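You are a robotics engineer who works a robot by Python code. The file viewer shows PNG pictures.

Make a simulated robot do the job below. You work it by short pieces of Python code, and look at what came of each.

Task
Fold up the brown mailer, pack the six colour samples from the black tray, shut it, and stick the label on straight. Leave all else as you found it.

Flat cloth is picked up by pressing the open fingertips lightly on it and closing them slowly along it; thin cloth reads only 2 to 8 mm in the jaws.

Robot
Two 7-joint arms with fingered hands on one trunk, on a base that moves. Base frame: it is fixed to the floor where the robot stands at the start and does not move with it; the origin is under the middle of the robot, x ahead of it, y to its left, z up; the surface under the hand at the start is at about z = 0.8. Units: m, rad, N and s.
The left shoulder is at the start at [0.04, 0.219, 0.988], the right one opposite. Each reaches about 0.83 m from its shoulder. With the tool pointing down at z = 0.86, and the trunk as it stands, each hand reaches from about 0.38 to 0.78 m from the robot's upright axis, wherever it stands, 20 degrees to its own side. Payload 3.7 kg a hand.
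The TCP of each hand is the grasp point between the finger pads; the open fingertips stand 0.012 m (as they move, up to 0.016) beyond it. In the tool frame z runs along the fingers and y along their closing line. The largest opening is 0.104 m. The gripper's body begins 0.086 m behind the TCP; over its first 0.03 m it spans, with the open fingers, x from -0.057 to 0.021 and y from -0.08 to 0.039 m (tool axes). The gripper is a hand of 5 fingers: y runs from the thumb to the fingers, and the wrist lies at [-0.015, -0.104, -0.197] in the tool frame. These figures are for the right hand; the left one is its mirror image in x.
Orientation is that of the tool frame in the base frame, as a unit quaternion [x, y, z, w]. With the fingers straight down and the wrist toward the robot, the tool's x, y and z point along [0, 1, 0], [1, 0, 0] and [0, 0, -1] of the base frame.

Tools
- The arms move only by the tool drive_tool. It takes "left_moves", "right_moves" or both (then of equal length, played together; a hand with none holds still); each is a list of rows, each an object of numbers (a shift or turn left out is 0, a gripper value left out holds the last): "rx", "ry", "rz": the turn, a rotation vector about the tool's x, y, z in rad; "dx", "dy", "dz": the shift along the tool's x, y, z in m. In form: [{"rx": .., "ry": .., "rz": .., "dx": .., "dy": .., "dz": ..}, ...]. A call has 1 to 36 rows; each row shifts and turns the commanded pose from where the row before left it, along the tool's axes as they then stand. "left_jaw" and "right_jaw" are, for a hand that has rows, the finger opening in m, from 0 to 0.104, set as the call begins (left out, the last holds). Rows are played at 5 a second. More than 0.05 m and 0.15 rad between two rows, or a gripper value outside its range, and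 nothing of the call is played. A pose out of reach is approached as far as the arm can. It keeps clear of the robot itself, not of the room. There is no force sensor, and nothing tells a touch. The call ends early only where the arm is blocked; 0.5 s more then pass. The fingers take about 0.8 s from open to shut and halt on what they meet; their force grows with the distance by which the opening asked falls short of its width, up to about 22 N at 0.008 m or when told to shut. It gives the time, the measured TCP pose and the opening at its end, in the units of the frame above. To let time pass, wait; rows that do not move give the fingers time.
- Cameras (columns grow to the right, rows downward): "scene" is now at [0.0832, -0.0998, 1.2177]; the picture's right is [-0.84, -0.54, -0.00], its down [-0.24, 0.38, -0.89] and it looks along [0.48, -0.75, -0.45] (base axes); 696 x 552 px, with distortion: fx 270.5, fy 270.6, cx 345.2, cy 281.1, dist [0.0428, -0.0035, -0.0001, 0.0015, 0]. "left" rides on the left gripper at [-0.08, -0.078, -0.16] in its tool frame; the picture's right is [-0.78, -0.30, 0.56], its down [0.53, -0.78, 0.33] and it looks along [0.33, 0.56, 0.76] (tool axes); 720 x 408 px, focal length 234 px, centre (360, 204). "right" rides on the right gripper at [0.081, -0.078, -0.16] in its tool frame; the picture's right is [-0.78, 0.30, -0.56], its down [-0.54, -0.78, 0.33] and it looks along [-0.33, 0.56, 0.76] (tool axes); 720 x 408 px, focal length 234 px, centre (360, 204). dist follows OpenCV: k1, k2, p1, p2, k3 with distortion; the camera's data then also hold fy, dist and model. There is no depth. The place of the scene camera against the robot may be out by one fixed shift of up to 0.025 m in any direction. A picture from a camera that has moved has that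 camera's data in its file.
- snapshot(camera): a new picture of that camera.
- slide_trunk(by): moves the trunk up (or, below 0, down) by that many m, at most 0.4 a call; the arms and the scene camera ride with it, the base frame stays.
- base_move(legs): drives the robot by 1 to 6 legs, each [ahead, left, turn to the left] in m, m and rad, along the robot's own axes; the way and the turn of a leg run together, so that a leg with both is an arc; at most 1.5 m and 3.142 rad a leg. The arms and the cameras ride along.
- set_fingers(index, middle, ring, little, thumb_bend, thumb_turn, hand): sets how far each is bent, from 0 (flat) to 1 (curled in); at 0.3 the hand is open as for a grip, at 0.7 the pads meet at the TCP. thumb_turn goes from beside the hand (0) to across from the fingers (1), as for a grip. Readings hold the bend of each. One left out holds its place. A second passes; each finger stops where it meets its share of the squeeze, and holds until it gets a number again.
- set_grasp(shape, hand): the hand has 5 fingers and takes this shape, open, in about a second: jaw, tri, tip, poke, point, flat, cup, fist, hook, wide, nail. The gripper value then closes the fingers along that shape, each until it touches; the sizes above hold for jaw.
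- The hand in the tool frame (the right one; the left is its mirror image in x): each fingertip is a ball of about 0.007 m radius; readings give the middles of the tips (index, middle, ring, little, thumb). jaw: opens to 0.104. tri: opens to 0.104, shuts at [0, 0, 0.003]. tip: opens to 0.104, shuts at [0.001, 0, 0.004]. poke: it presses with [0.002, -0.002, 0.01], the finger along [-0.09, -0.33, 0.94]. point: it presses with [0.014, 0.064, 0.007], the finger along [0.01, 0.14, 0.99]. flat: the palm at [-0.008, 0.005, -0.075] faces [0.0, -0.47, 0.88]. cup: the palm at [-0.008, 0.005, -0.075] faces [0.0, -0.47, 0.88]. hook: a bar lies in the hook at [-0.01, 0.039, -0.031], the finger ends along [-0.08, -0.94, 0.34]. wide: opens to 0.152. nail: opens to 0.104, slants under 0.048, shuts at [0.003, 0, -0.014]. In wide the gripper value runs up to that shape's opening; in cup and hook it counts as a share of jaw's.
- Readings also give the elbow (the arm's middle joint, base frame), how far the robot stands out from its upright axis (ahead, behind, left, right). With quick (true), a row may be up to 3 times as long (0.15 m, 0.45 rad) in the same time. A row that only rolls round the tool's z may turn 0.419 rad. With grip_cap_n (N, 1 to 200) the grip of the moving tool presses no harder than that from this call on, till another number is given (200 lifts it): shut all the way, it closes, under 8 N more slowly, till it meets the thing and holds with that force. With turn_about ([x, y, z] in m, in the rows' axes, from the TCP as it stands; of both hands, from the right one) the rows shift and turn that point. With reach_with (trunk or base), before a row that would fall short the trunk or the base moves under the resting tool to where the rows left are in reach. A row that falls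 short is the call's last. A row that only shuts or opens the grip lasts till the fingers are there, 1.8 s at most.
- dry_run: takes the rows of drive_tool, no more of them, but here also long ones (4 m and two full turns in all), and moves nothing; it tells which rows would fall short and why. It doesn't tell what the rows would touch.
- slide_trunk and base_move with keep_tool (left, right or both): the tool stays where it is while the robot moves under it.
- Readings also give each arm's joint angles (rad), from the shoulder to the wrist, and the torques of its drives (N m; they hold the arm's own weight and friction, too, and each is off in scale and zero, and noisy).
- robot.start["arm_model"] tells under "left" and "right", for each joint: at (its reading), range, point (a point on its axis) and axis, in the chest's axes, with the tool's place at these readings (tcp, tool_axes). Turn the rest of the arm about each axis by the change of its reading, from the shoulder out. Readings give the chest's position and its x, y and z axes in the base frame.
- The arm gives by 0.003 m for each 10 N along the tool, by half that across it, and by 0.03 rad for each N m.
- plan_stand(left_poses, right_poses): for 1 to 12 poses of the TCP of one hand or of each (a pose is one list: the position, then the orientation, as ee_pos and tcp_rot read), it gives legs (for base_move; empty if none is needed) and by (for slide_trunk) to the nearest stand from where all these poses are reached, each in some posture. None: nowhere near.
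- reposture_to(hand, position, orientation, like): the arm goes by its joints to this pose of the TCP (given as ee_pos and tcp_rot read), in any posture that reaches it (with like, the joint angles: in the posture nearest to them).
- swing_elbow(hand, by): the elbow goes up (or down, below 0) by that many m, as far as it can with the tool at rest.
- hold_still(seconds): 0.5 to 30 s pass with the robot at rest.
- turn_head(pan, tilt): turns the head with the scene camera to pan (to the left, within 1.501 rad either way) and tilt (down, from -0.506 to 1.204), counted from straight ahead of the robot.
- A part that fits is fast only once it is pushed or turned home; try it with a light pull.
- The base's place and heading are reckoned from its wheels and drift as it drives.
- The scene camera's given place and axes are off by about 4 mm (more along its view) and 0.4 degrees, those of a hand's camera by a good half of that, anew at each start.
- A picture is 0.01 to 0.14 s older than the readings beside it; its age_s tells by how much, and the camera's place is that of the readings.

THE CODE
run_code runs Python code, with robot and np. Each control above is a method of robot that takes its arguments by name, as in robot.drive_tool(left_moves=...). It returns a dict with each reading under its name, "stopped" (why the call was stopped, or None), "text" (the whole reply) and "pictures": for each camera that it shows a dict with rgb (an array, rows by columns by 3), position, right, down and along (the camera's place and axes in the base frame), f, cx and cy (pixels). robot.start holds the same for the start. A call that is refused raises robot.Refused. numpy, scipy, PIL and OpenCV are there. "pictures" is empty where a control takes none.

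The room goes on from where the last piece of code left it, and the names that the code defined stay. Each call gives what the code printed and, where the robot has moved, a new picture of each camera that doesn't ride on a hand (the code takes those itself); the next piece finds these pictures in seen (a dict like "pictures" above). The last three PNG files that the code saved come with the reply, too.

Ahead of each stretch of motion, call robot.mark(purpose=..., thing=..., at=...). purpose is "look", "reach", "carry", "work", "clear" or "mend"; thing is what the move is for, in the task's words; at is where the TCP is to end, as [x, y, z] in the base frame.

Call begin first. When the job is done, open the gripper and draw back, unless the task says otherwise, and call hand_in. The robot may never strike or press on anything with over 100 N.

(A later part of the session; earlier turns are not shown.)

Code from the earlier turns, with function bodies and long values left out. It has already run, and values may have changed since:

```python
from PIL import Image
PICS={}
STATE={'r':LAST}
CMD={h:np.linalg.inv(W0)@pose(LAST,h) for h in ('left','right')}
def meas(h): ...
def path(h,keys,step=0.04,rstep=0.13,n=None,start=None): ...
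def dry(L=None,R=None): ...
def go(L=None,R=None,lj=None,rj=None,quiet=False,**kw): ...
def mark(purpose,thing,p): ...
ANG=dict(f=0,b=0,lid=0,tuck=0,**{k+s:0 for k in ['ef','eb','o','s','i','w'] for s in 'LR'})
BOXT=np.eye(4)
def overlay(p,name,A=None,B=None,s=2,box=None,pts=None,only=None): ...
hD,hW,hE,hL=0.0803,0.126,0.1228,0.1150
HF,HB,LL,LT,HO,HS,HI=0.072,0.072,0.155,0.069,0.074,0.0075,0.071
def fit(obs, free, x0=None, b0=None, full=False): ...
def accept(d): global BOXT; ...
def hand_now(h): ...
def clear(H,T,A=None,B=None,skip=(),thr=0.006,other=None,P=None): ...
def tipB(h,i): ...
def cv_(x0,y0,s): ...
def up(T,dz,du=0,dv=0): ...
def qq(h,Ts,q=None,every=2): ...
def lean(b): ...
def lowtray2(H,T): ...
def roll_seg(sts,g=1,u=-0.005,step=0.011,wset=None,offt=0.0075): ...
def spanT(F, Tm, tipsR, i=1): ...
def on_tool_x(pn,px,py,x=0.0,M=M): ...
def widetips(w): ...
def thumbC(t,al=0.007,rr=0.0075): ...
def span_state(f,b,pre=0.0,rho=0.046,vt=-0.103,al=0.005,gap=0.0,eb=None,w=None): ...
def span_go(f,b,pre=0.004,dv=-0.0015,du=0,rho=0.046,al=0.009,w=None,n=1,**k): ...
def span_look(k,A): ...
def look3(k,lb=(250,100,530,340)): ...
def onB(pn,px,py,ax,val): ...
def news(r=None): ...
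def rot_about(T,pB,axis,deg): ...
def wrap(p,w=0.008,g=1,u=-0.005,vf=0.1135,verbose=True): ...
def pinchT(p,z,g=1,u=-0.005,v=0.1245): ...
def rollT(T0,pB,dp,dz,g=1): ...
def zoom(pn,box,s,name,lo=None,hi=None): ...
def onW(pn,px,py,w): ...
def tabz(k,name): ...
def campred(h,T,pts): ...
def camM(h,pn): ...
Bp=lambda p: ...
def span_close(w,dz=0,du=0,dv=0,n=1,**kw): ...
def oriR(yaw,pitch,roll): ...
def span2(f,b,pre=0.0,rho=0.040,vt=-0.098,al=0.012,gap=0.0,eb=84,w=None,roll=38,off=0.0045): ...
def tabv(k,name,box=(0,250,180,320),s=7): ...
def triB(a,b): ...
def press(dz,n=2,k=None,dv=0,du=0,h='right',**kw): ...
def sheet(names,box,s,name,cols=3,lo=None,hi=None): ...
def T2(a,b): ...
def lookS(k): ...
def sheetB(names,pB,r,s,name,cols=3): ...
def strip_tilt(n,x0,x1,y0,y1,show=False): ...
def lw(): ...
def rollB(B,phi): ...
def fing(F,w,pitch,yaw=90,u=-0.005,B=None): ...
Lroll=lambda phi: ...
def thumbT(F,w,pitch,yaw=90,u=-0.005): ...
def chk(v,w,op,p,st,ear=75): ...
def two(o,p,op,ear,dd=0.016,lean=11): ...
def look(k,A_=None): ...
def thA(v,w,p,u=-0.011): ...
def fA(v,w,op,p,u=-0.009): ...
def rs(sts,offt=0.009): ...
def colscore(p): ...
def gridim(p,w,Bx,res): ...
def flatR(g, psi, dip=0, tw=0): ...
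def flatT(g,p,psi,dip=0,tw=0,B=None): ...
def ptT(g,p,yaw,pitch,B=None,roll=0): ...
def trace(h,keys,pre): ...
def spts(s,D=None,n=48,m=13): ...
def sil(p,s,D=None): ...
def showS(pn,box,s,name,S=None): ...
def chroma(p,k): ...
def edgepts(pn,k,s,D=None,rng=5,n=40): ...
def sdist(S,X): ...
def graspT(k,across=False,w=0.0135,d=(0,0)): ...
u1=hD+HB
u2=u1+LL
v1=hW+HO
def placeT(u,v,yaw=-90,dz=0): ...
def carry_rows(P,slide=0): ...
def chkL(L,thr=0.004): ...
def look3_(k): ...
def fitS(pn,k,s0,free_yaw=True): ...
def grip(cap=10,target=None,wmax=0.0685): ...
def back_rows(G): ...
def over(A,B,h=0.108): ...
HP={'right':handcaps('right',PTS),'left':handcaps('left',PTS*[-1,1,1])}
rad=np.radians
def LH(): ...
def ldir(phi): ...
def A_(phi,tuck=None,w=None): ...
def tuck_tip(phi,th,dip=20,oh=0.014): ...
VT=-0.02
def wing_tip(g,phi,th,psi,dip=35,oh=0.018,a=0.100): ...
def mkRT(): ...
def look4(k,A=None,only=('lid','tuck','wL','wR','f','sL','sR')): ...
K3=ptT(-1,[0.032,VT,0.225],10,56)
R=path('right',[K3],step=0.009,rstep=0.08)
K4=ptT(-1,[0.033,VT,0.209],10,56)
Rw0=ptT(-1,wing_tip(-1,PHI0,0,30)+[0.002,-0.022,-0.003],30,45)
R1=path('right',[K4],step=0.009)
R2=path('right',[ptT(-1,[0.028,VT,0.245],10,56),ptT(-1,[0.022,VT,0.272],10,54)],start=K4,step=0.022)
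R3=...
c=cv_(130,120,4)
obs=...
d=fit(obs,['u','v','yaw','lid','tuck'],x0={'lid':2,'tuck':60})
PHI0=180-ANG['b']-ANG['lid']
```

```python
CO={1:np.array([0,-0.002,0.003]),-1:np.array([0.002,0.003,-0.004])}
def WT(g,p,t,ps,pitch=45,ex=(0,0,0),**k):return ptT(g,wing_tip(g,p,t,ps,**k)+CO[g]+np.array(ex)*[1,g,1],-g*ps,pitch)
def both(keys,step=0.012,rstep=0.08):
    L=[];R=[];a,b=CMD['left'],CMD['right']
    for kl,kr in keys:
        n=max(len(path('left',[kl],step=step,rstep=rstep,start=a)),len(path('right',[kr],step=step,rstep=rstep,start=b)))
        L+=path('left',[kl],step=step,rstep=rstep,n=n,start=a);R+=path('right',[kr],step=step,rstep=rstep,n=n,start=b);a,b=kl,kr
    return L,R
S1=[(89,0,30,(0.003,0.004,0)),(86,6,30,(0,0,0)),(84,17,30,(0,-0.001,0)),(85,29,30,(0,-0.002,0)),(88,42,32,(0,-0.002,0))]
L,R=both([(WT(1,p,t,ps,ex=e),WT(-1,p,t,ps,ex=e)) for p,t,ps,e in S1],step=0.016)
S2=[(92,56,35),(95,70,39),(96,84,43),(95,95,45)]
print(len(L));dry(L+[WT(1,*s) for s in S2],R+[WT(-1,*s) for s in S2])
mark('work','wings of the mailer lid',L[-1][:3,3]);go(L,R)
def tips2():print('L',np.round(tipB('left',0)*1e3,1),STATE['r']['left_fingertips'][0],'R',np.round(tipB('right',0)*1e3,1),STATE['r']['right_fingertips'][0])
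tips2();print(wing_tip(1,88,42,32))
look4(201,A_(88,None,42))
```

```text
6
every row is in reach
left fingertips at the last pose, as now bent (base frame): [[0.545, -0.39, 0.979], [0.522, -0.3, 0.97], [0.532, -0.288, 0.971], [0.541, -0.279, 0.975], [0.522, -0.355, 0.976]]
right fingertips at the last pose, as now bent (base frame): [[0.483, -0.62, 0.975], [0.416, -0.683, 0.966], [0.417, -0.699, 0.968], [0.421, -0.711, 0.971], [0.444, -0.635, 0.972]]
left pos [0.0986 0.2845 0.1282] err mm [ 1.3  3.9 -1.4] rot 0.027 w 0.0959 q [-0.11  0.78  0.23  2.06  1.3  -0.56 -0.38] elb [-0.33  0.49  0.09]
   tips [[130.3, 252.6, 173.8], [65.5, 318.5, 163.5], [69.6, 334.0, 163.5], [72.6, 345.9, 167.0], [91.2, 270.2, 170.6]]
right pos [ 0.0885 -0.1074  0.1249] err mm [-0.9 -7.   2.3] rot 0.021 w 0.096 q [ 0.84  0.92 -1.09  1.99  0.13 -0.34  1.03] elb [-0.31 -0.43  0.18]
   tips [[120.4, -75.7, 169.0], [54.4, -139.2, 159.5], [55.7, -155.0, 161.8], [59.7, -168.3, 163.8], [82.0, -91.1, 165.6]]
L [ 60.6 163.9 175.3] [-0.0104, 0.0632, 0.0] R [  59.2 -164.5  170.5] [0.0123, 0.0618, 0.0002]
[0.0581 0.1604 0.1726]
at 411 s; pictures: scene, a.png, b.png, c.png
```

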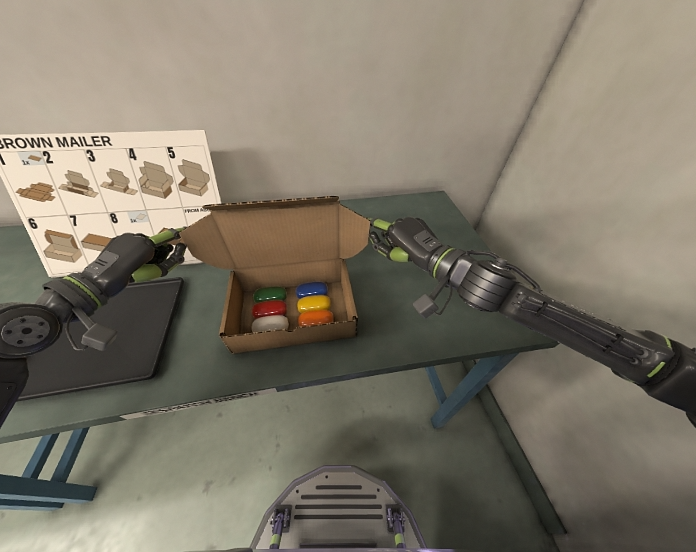

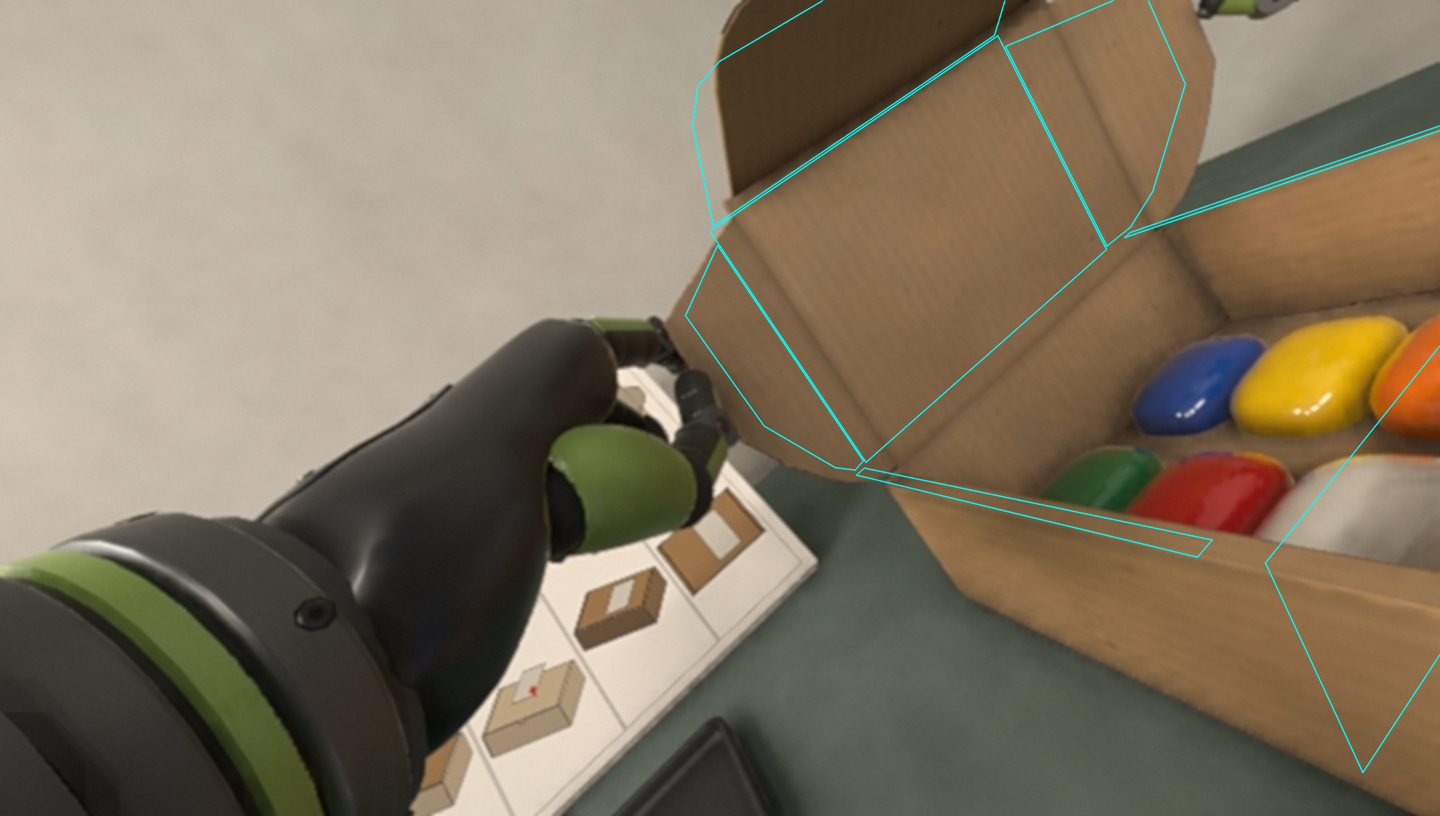

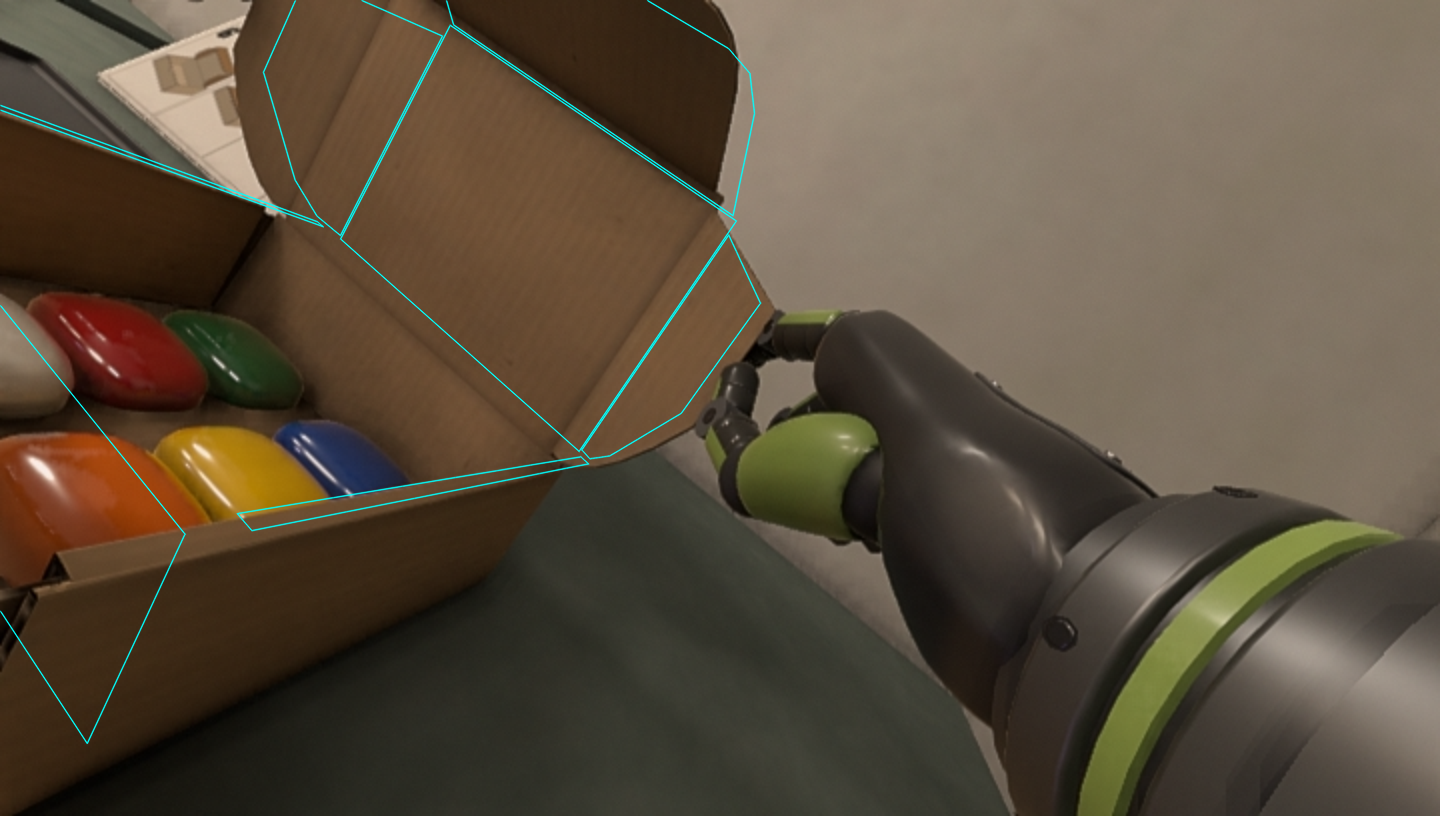

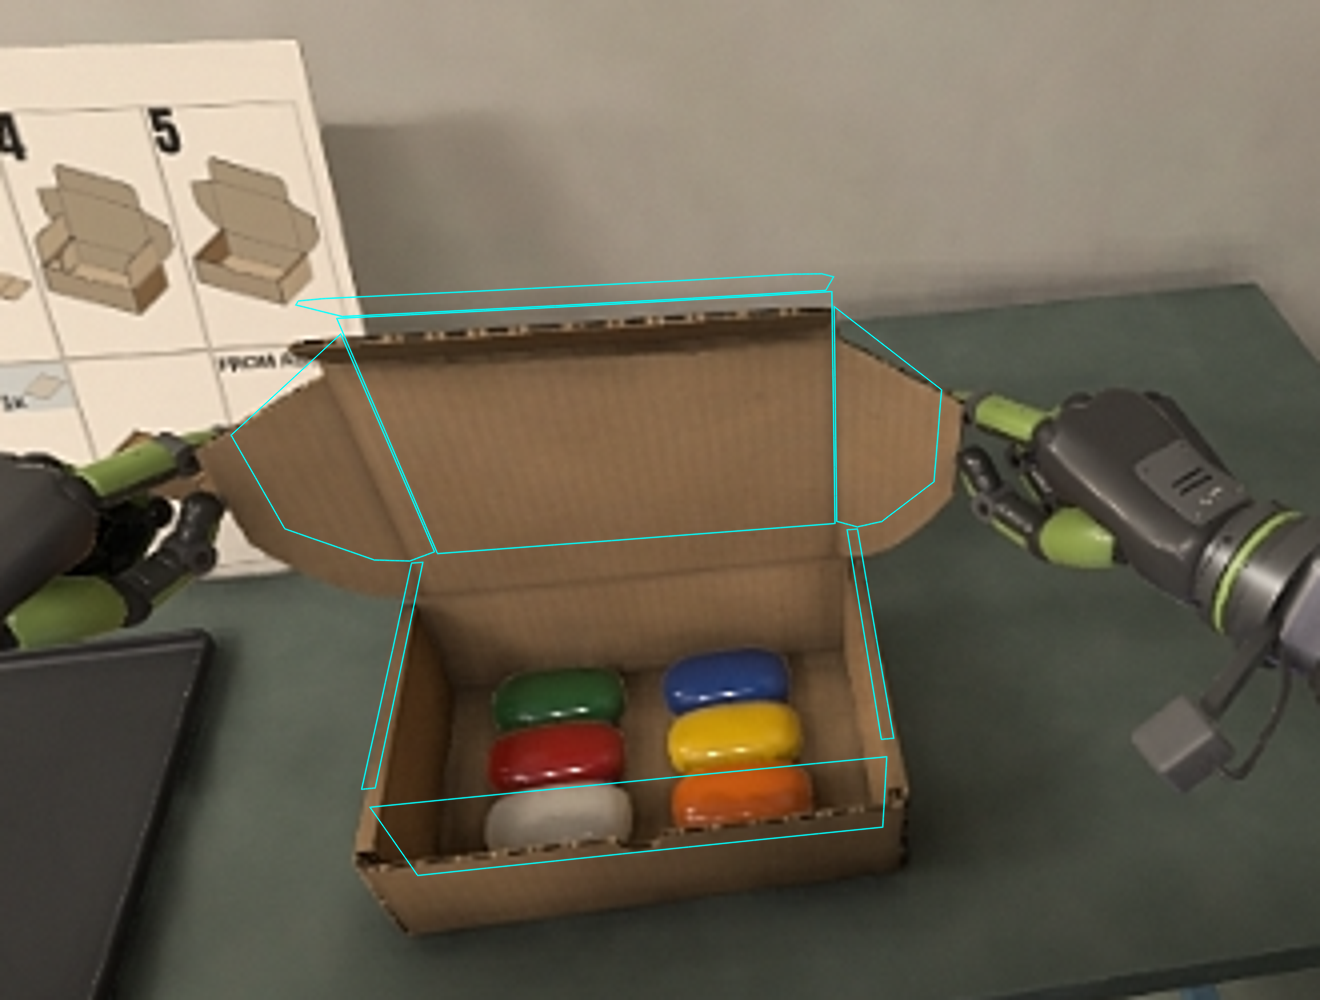

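```python
c=cv_(130,120,4)
obs=[('s201','wL',(u1+0.126,hL+0.064),*c(197,452)),('s201','wR',(u1+0.126,-hL-0.064),*c(962,405)),('s201','base',(-hD-0.001,hW,0),*c(409,937)),('s201','base',(-hD-0.001,-hW,0),*c(906,863)),
('s201','oL',(-hD,v1+0.001,0),*c(355,856)),('s201','oR',(-hD,-v1-0.001,0),*c(908,790)),
('s201','tuck',((u2+LT,0.09),(u2+LT,-0.09)),*c(450,335)),('s201','tuck',((u2+LT,0.09),(u2+LT,-0.09)),*c(750,315)),
('l201','wL',(u1+0.126,hL+0.064),666,322),('l201','lid',(u2,hL),725,202),('l201','wR',(u1+0.067,-hL-0.064),1215,62),
('r201','wR',(u1+0.126,-hL-0.064),775,308),('r201','lid',(u2,-hL),724,198),('r201','wL',(u1+0.067,hL+0.064),235,48),('r201','base',(hD,-hW-0.001,0),487,578),('l201','base',(hD,hW+0.001,0),963,594),('r201','oR',(-hD,-v1-0.001,0),33,592)]
d=fit(obs,['u','v','yaw','lid','tuck','wL','wR'],x0={'wL':25,'wR':25});accept(d);print(180-ANG['b']-ANG['lid'])
tips2();overlay(PICS['s201'],'c',s=4,box=(130,120,460,370),only=('lid','tuck','wL','wR','f','sL','sR'))
for h in ('left','right'):print(clear(hand_now(h),meas(h),thr=0.008))
```

```text
{'u': 0.0346, 'v': 0.0892, 'yaw': -0.7128, 'lid': 4.3181, 'tuck': 53.0818, 'wL': 18.5211, 'wR': 24.5171} res [-0.3 -1.6  1.4 -1.7 -0.3 -0.9 -1.5  2.7 -1.8 -0.9  0.8 -0.2  0.1 -0.1
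 -1.   1.1  0.1  1.1  2.  -1.6  2.   1.3  0.  -0.3 -1.7  0.2 -2.5  1.8
  2.5  0.5  1.2 -1.5]
88.68194443438989
L [ 93.6 164.6 175.3] [-0.0104, 0.0632, 0.0] R [  87.9 -163.8  170.5] [0.0123, 0.0618, 0.0002]
{'i0-wL': -2, 'i1-wL': -2, 't2-wL': 2}
{'i0-wR': -1, 'i1-wR': -1, 't2-wR': 1}
at 411 s; pictures: c.png
```

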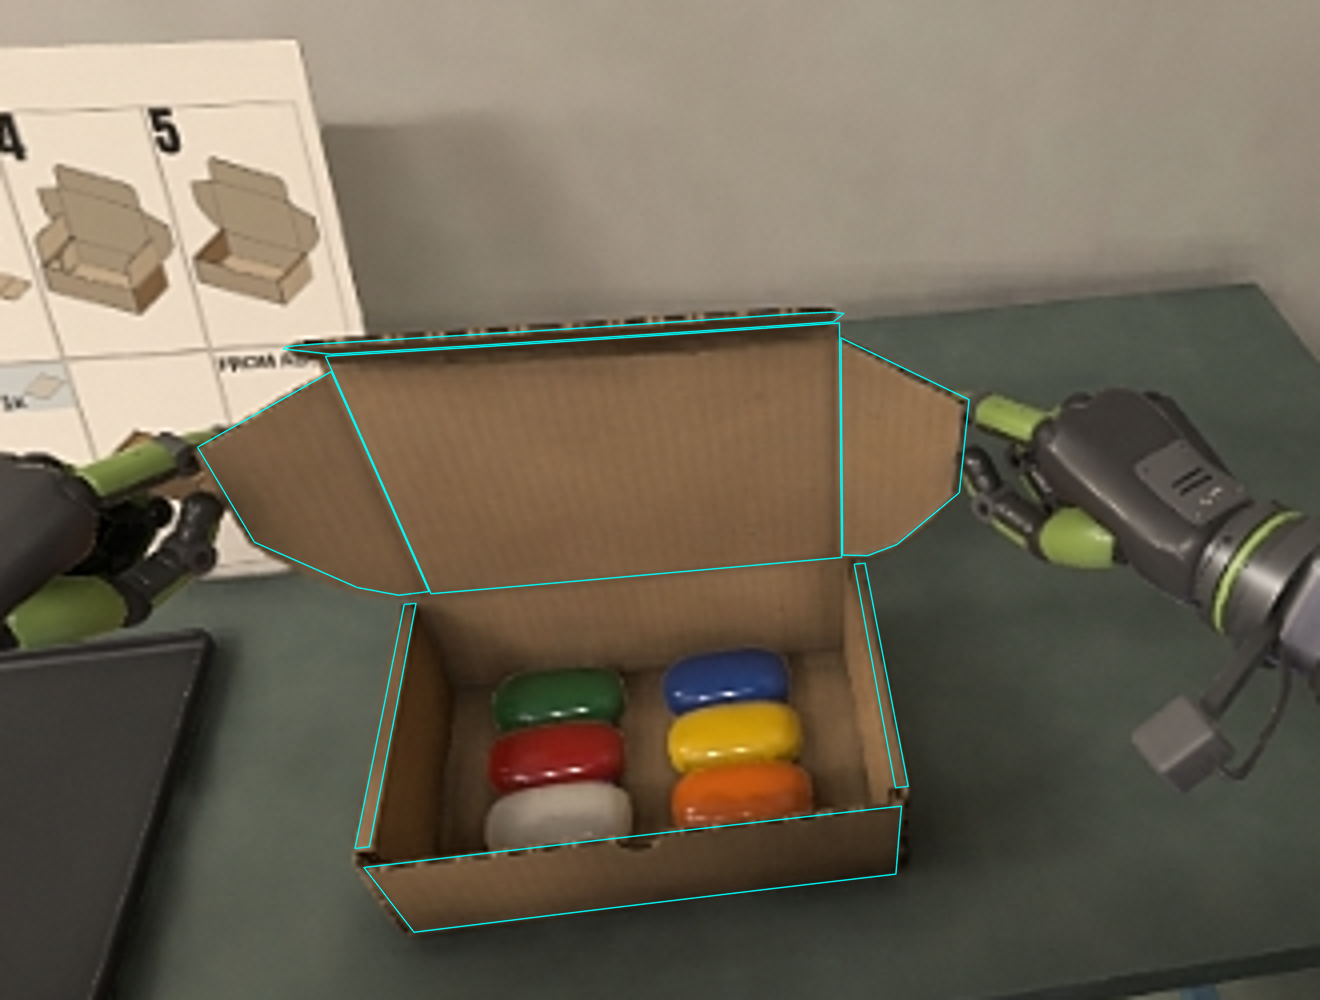

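```python
def mv(h,du,dv,dz=0,T=None):
    d=BOXT[:3,:3]@[du,dv,dz];return up(CMD[h] if T is None else T,d[2],d[0],d[1])
L,R=both([(mv('left',-0.004,-0.012),mv('right',-0.004,0.010)),(mv('left',-0.010,-0.026),mv('right',-0.010,0.024))],step=0.008)
mark('work','wings of the mailer lid',L[-1][:3,3]);go(L,R);tips2()
look4(202,A_(92,None,56))
```

```text
left pos [0.0869 0.2538 0.1299] err mm [-0.  -0.9  0.3] rot 0.017 w 0.0959 q [-0.1   0.72  0.19  2.15  1.12 -0.6  -0.25] elb [-0.34  0.48  0.08]
   tips [[115.6, 218.1, 174.4], [54.1, 287.7, 165.6], [58.2, 303.2, 165.7], [61.3, 315.1, 169.3], [79.9, 238.4, 169.7]]
right pos [ 0.0781 -0.0824  0.1243] err mm [-1.5 -6.1  1.7] rot 0.018 w 0.096 q [ 0.82  0.87 -1.08  2.04  0.09 -0.43  1.03] elb [-0.3  -0.42  0.17]
   tips [[110.2, -50.4, 168.1], [43.9, -113.7, 159.1], [45.2, -129.5, 161.6], [49.1, -142.8, 163.8], [71.7, -65.7, 164.9]]
L [ 79.3 130.  175.9] [-0.0147, 0.0621, 0.0001] R [  77.3 -138.6  169.6] [0.0123, 0.0618, 0.0002]
at 413 s; pictures: scene, a.png, b.png, c.png
```

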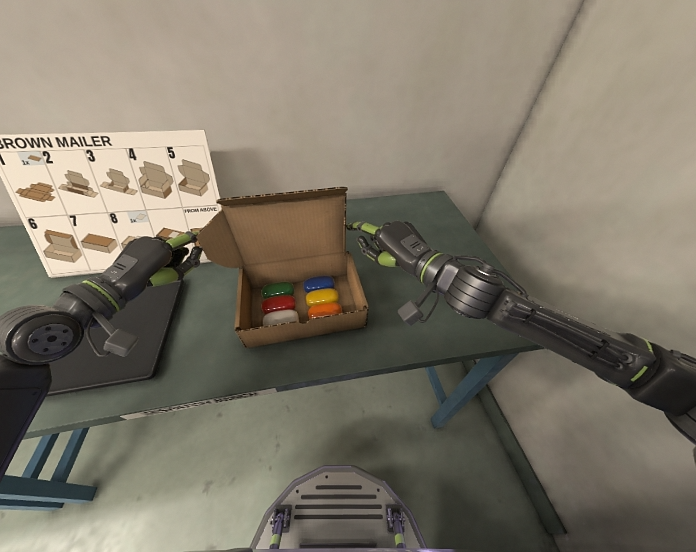

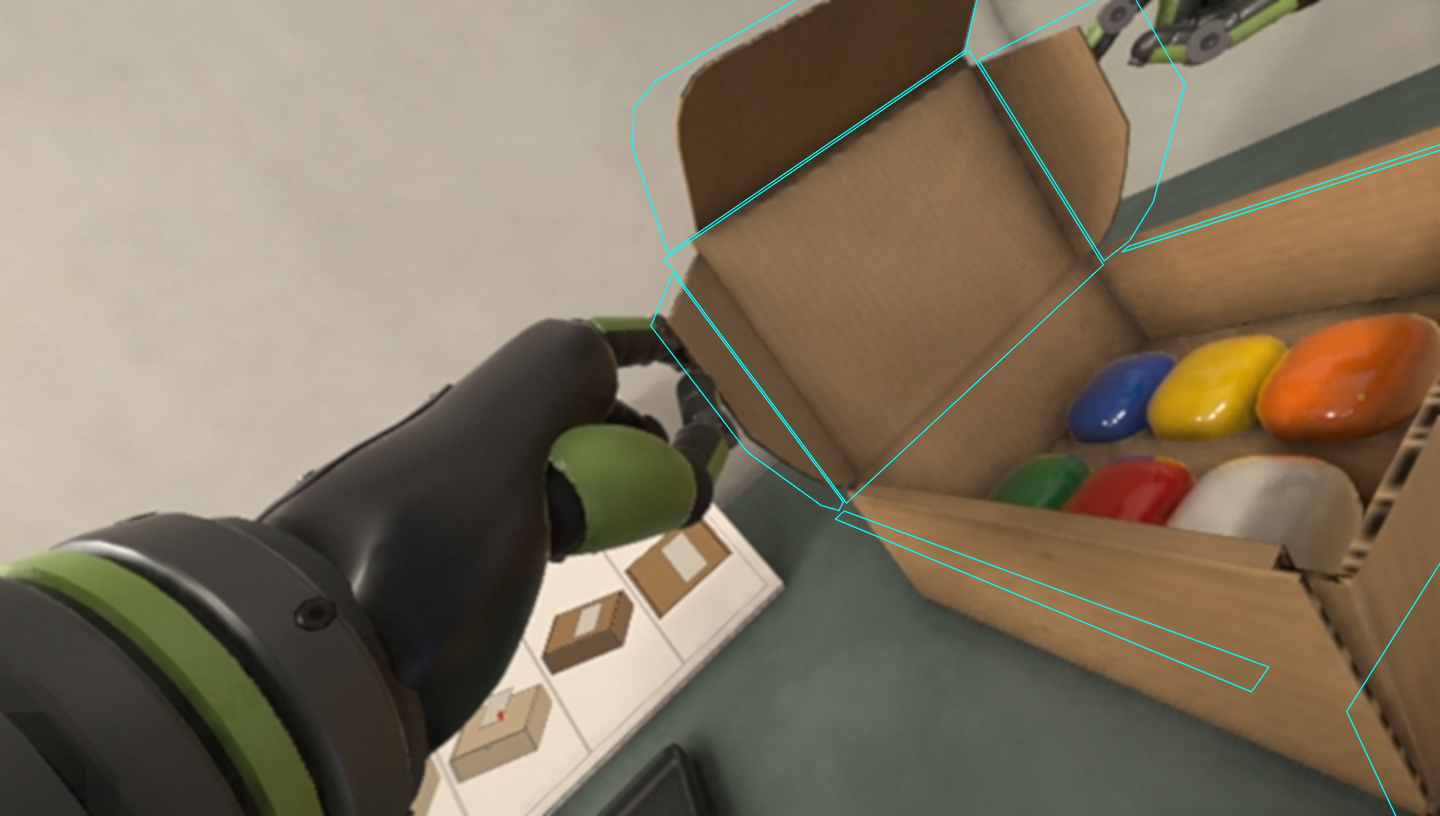

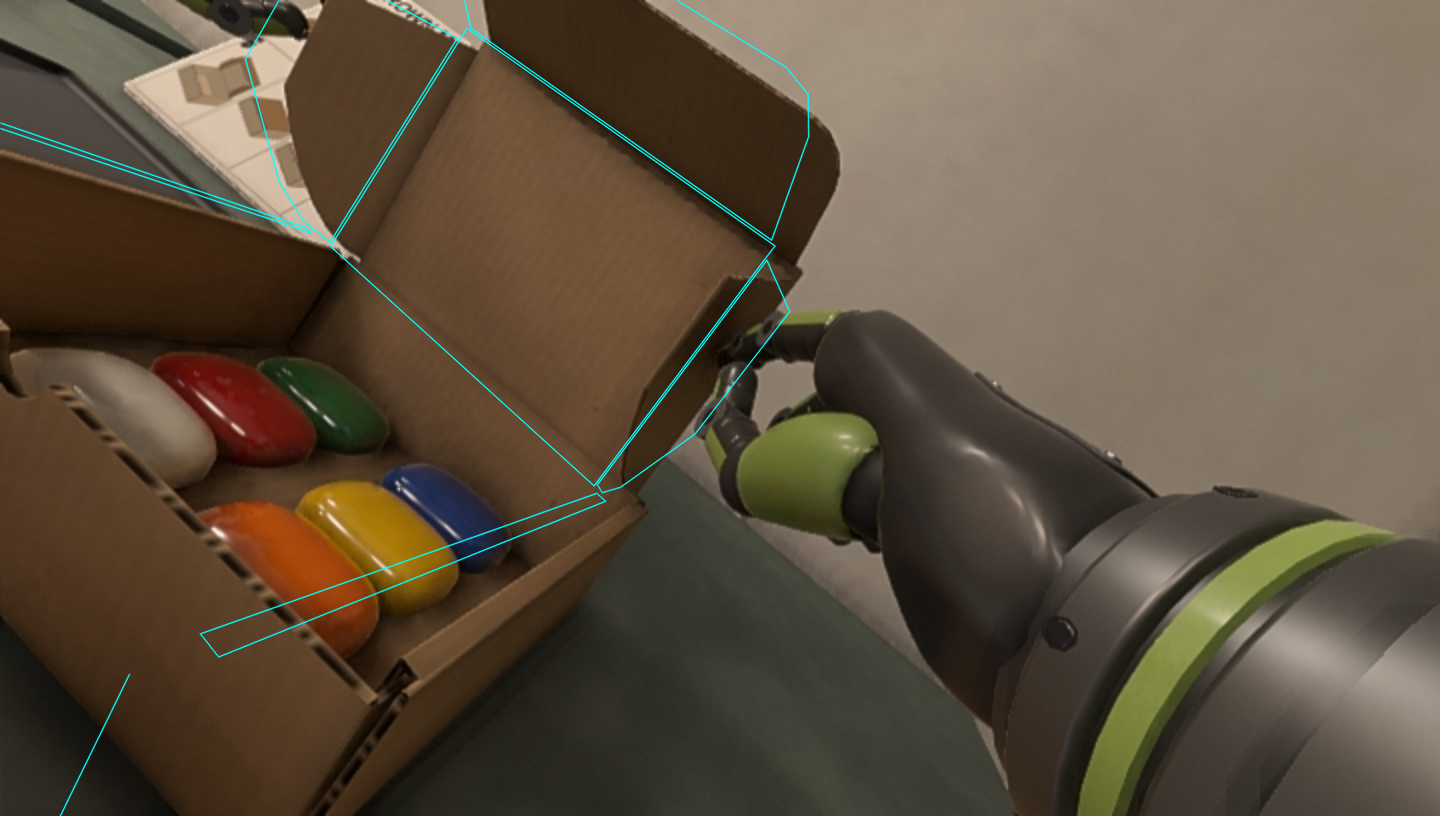

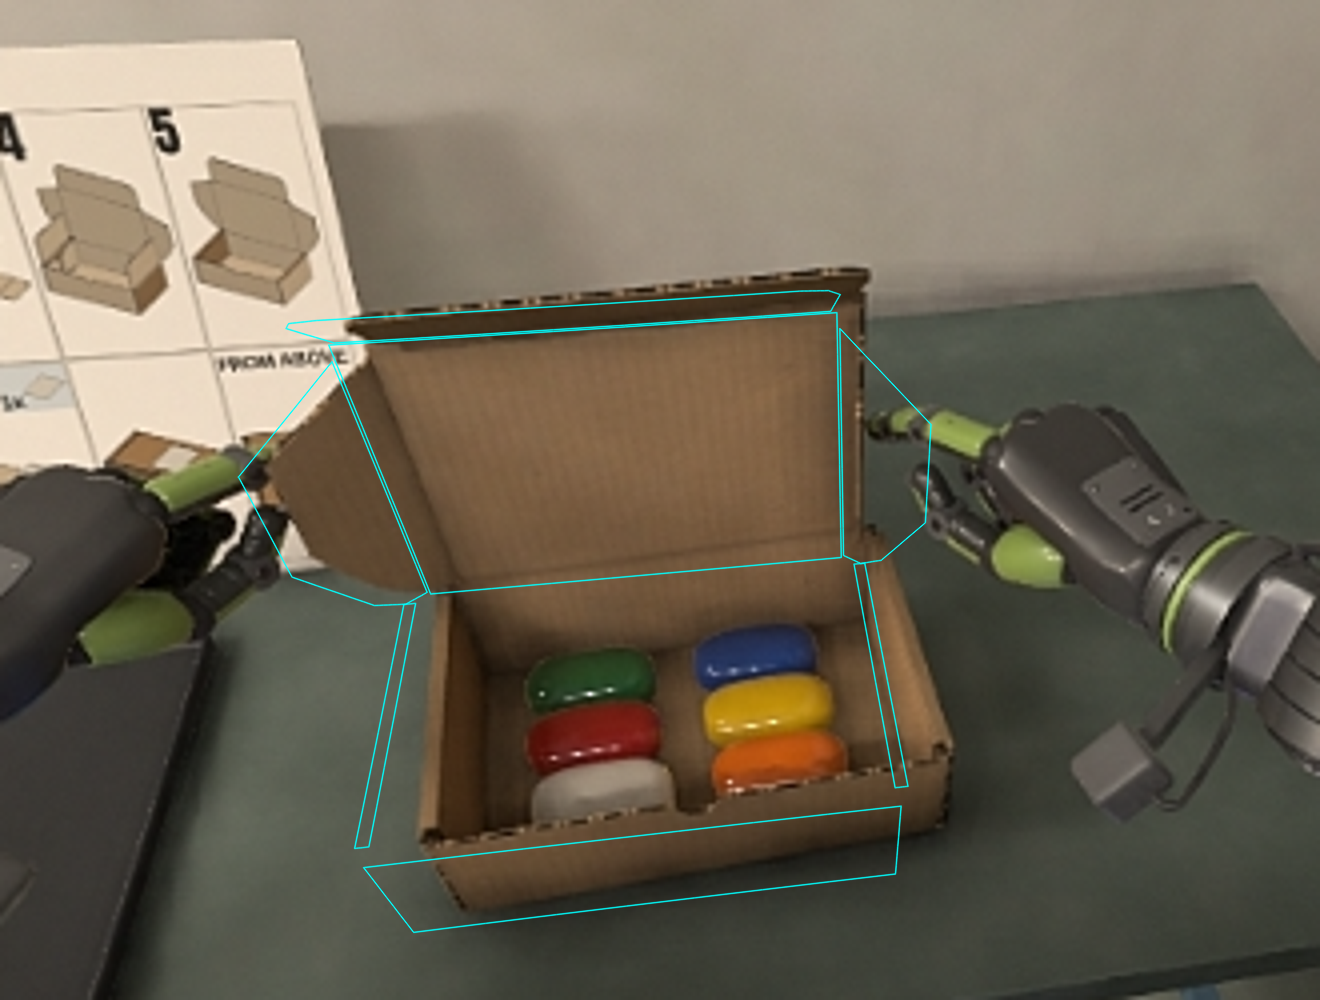

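```python
c=cv_(130,120,4)
obs=[('s202','wL',(u1+0.126,hL+0.064),*c(268,462)),('s202','base',(-hD-0.001,hW,0),*c(464,912)),('s202','base',(-hD-0.001,-hW,0),*c(946,826)),
('s202','oL',(-hD,v1+0.001,0),*c(420,834)),('s202','oR',(-hD,-v1-0.001,0),*c(953,748)),
('s202','tuck',((u2+LT,0.09),(u2+LT,-0.09)),*c(450,308)),('s202','tuck',((u2+LT,0.09),(u2+LT,-0.09)),*c(800,273)),
('l202','wL',(u1+0.126,hL+0.064),667,318),('l202','lid',(u2,hL),692,240),('l202','wR',(u1+0.067,-hL-0.064),1128,124),('l202','wR',(u1+0.126,-hL-0.064),1078,27),('l202','oL',(-hD,v1+0.001,0),1298,574),
('r202','wR',(u1+0.126,-hL-0.064),728,277),('r202','wR',(u1+0.067,-hL-0.064),642,395),('r202','lid',(u2,-hL),802,271),('r202','wL',(u1+0.067,hL+0.064),285,88),('l202','base',(hD,hW+0.001,0),922,595),('r202','oR',(-hD,-v1-0.001,0),408,697),('r202','oR',(hD,-v1-0.001,0),645,511)]
d=fit(obs,['u','v','yaw','lid','tuck','wL','wR'],x0={'wL':50,'wR':88,'v':0.07,'u':0.05});accept(d);print(180-ANG['b']-ANG['lid'])
tips2();overlay(PICS['s202'],'c',s=4,box=(130,120,460,370),only=('lid','tuck','wL','wR','f','sL','sR'))
for h in ('left','right'):print(clear(hand_now(h),meas(h),thr=0.008))
zoom('r202',(280,200,360,280),10,'a');zoom('l202',(380,200,470,280),10,'b')
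```

```text
{'u': 0.0493, 'v': 0.0662, 'yaw': 3.0356, 'lid': 2.7656, 'tuck': 52.6257, 'wL': 42.2825, 'wR': 104.3635} res [-0.5 -0.2  0.7  0.5 -0.7  1.  -1.3 -0.4  1.3 -1.2  0.1 -0.1  0.2  1.2
 -1.1  0.4  2.1  0.3 -0.4 -1.8 -1.7  2.8  0.3 -1.7  1.  -2.8  0.8  1.4
 -1.9 -1.1  2.7  1.8  2.4  1.8  3.7  0.4]
90.2344333339294
L [ 74.3 148.2 175.9] [-0.0147, 0.0621, 0.0001] R [  54.7 -119.7  169.6] [0.0123, 0.0618, 0.0002]
{'i0-wL': -1, 'i1-wL': 0, 'i2-wL': 3, 't2-wL': -1}
{'i2-wR': 2}
at 413 s; pictures: c.png, a.png, b.png
```

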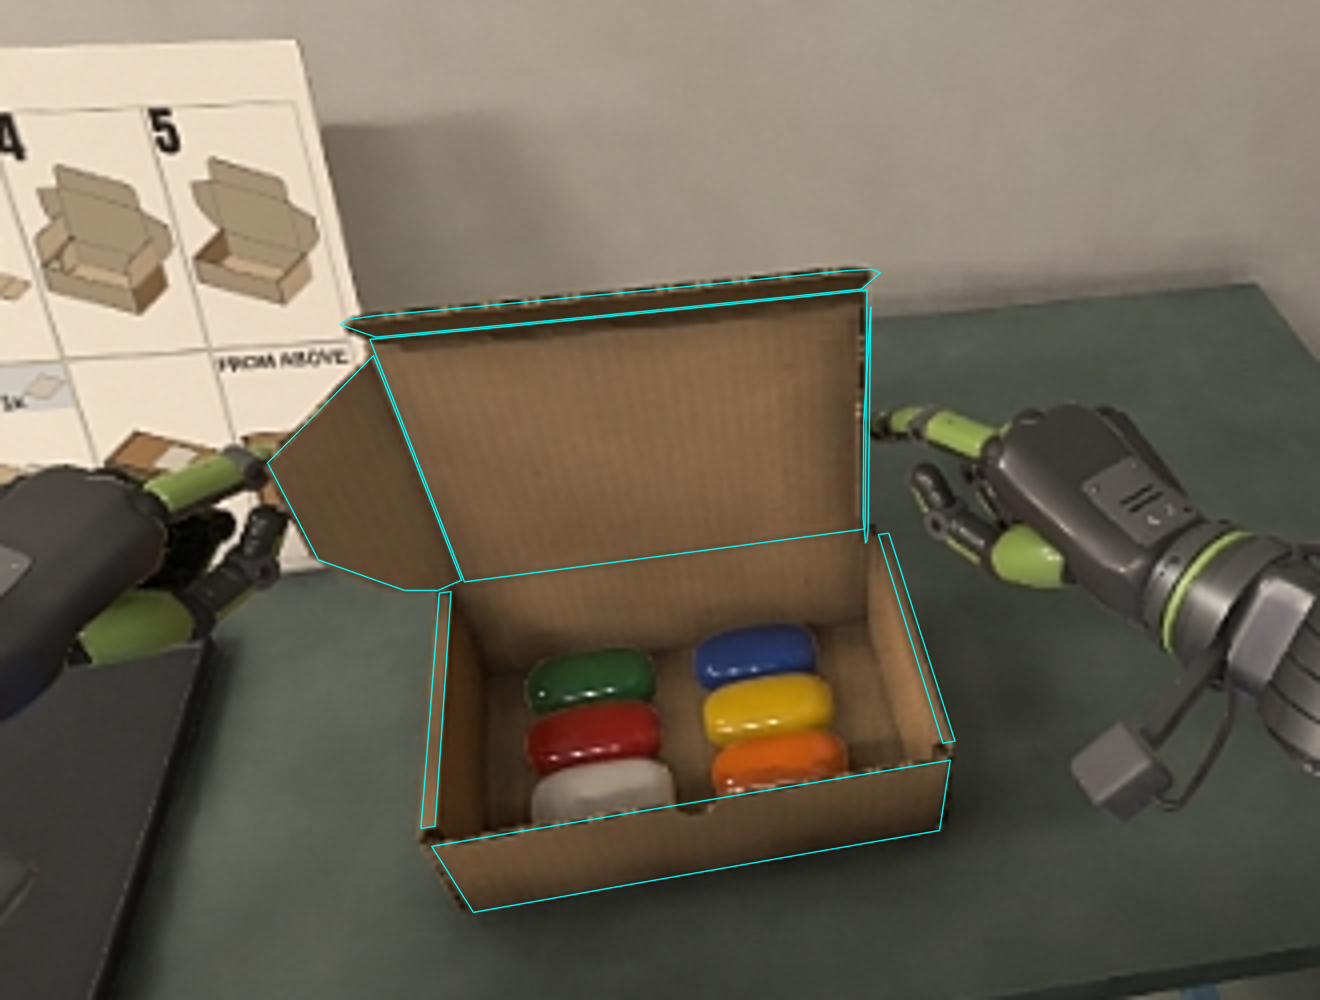

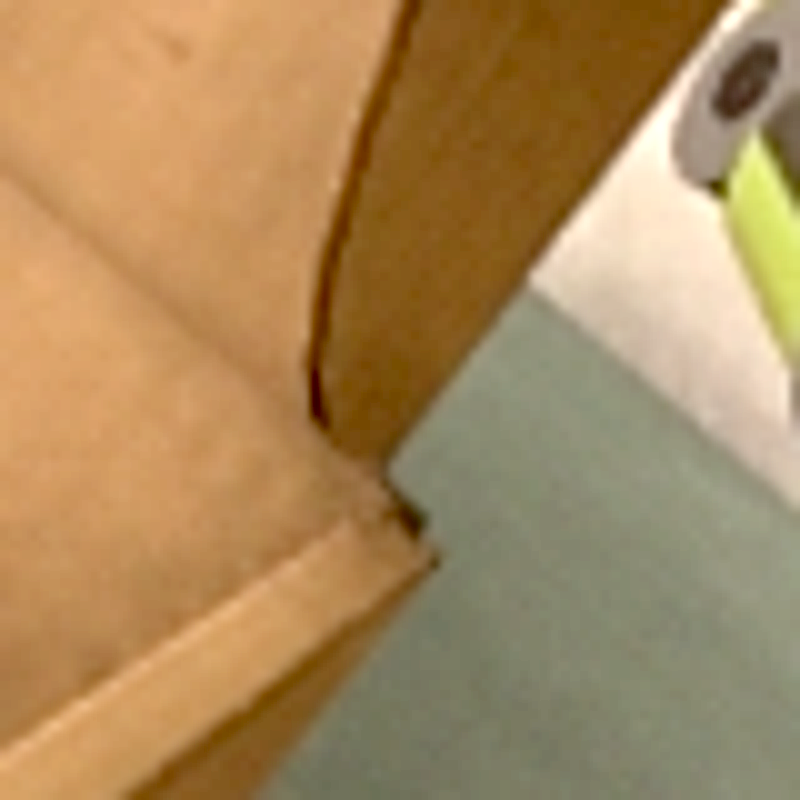

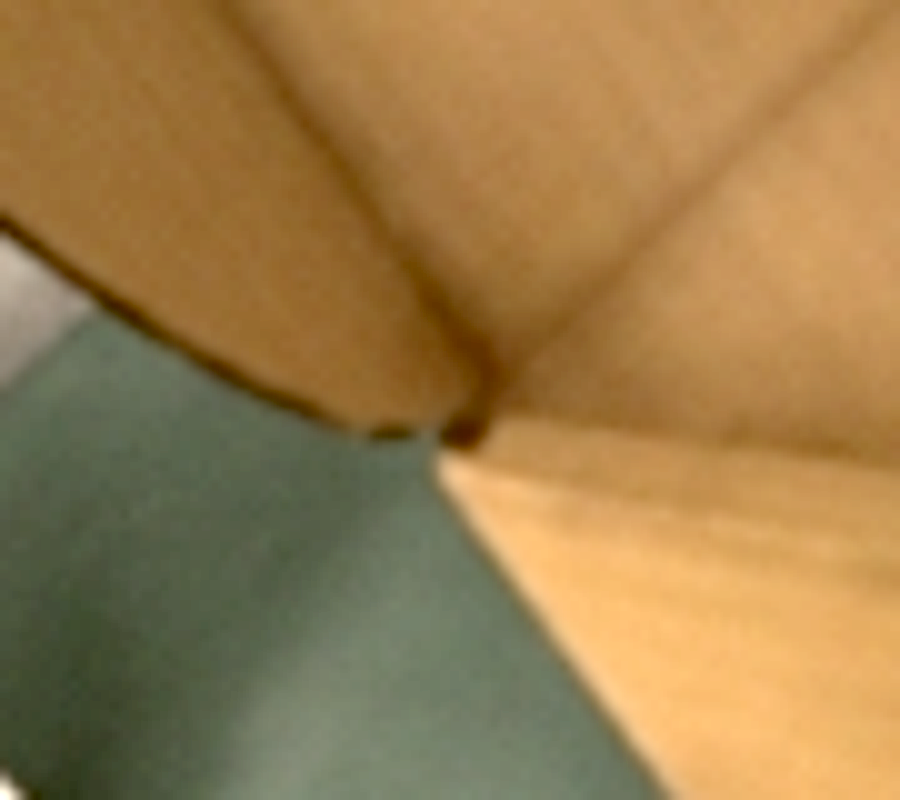

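```python
zoom('l202',(405,228,445,262),24,'a');zoom('r202',(150,105,200,150),18,'b');zoom('s202',(222,252,262,282),24,'c')
overlay(PICS['l202'],'d',s=24,box=(405,228,445,262),only=['wL','oL','sL','b'])
Image.fromarray(np.hstack([np.array(Image.open(x+'.png')) for x in 'ad'])).save('a.png');import os;os.remove('d.png')
```

```text
at 413 s; pictures: b.png, c.png, a.png
```

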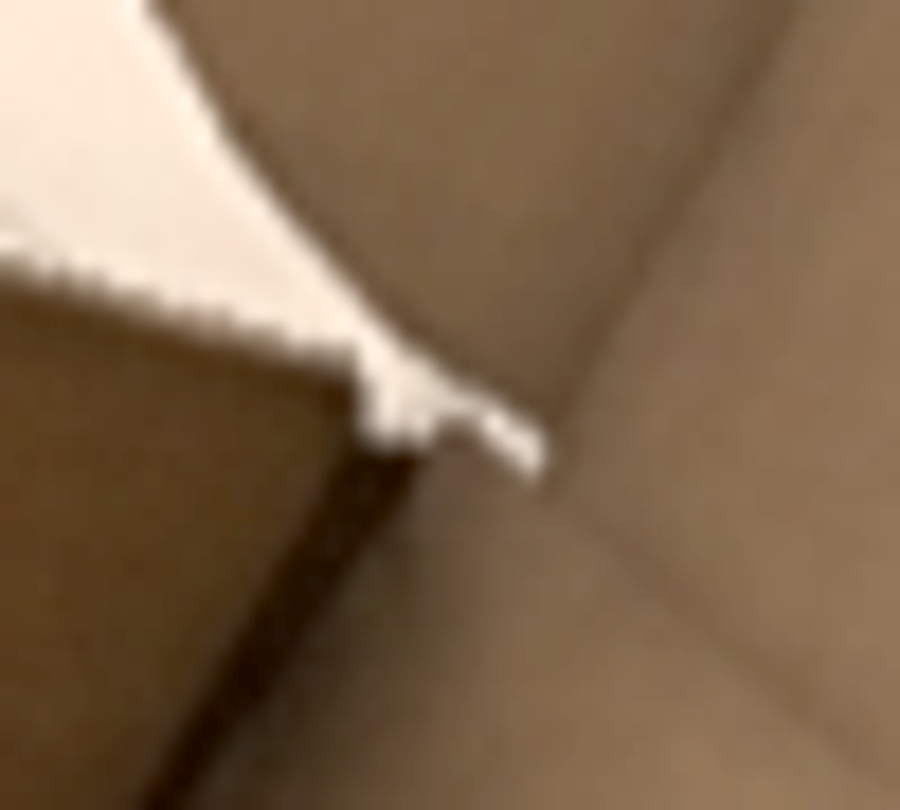

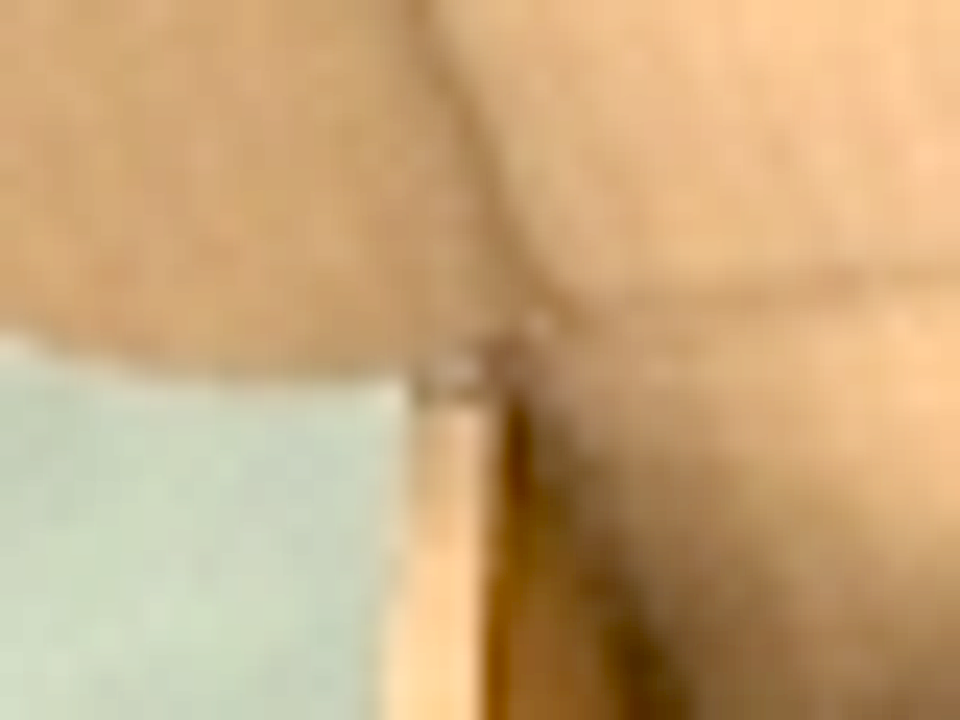

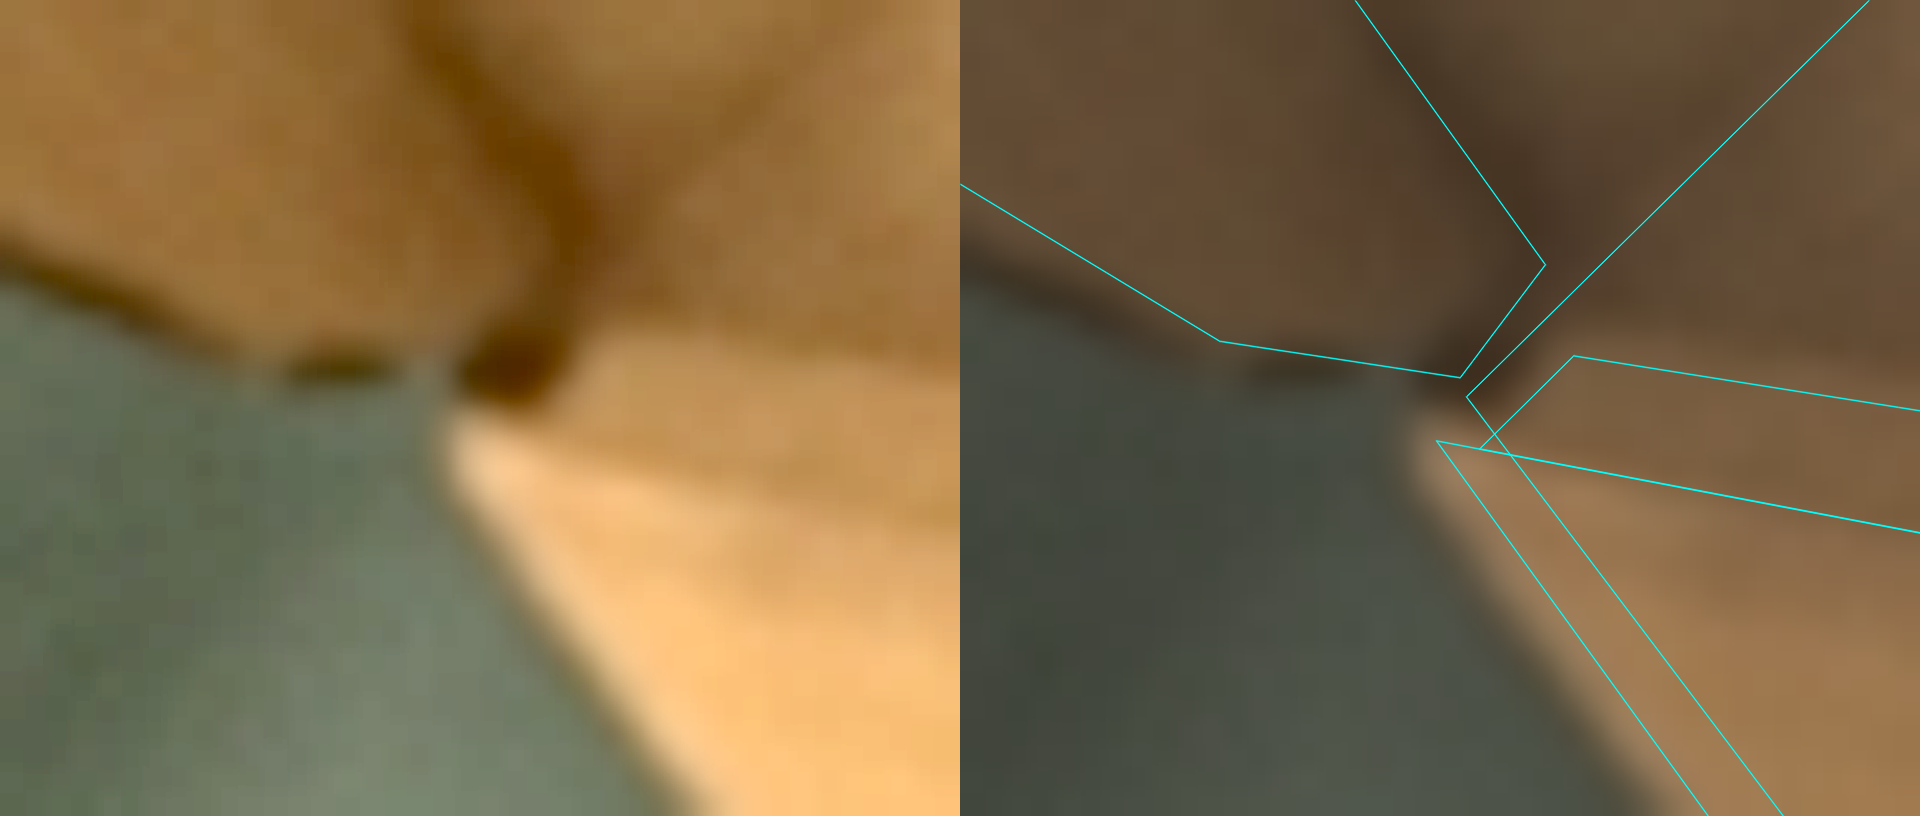

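```python
def edgeB(g,th,phi=None):
    phi=180-ANG['b']-ANG['lid'] if phi is None else phi
    return LH()+0.11*ldir(phi)+np.array([0,g*hL,0])+0.064*(ldir(phi-90)*np.sin(rad(th))+np.array([0,g,0])*np.cos(rad(th)))
E0=edgeB(1,42.3);keys=[]
for th,dy,bk in [(50,12,0.002),(60,20,0.005),(72,24,0.008),(84,24,0.009)]:
    e=edgeB(1,th)-E0;keys.append(mv('left',e[0]+bk,e[1],T=rot_about(CMD['left'],E0,[0,0,1],dy)))
L=path('left',keys,step=0.010,rstep=0.08);print(len(L));qq('left',L,every=3)
print(clear(HP['left'],L[-1],{'wL':84},thr=0.008,other=(HP['right'],meas('right'))))
dry(L);
```

```text
8
0 [0.084 0.254 0.13 ] wd 0.315 [-0.09  0.65  0.19  2.2   0.92 -0.66 -0.13]  margin 0.31
3 [0.075 0.245 0.13 ] wd 0.276 [-0.07  0.38  0.17  2.35  0.46 -0.84  0.03]  margin 0.17
6 [0.068 0.222 0.13 ] wd 0.257 [-0.05  0.15  0.07  2.42  0.12 -0.93  0.07]  margin 0.1
7 [0.067 0.213 0.13 ] wd 0.256 [-0.05  0.13  0.04  2.42  0.09 -0.94  0.07]  margin 0.1
{'i0-wL': 0, 'i1-wL': -2, 'i2-wL': -3, 't1-wL': 4, 't2-wL': -4}
every row is in reach
left fingertips at the last pose, as now bent (base frame): [[0.531, -0.401, 0.976], [0.458, -0.343, 0.967], [0.459, -0.327, 0.967], [0.461, -0.315, 0.971], [0.491, -0.388, 0.972]]
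at 413 s; pictures: scene
```

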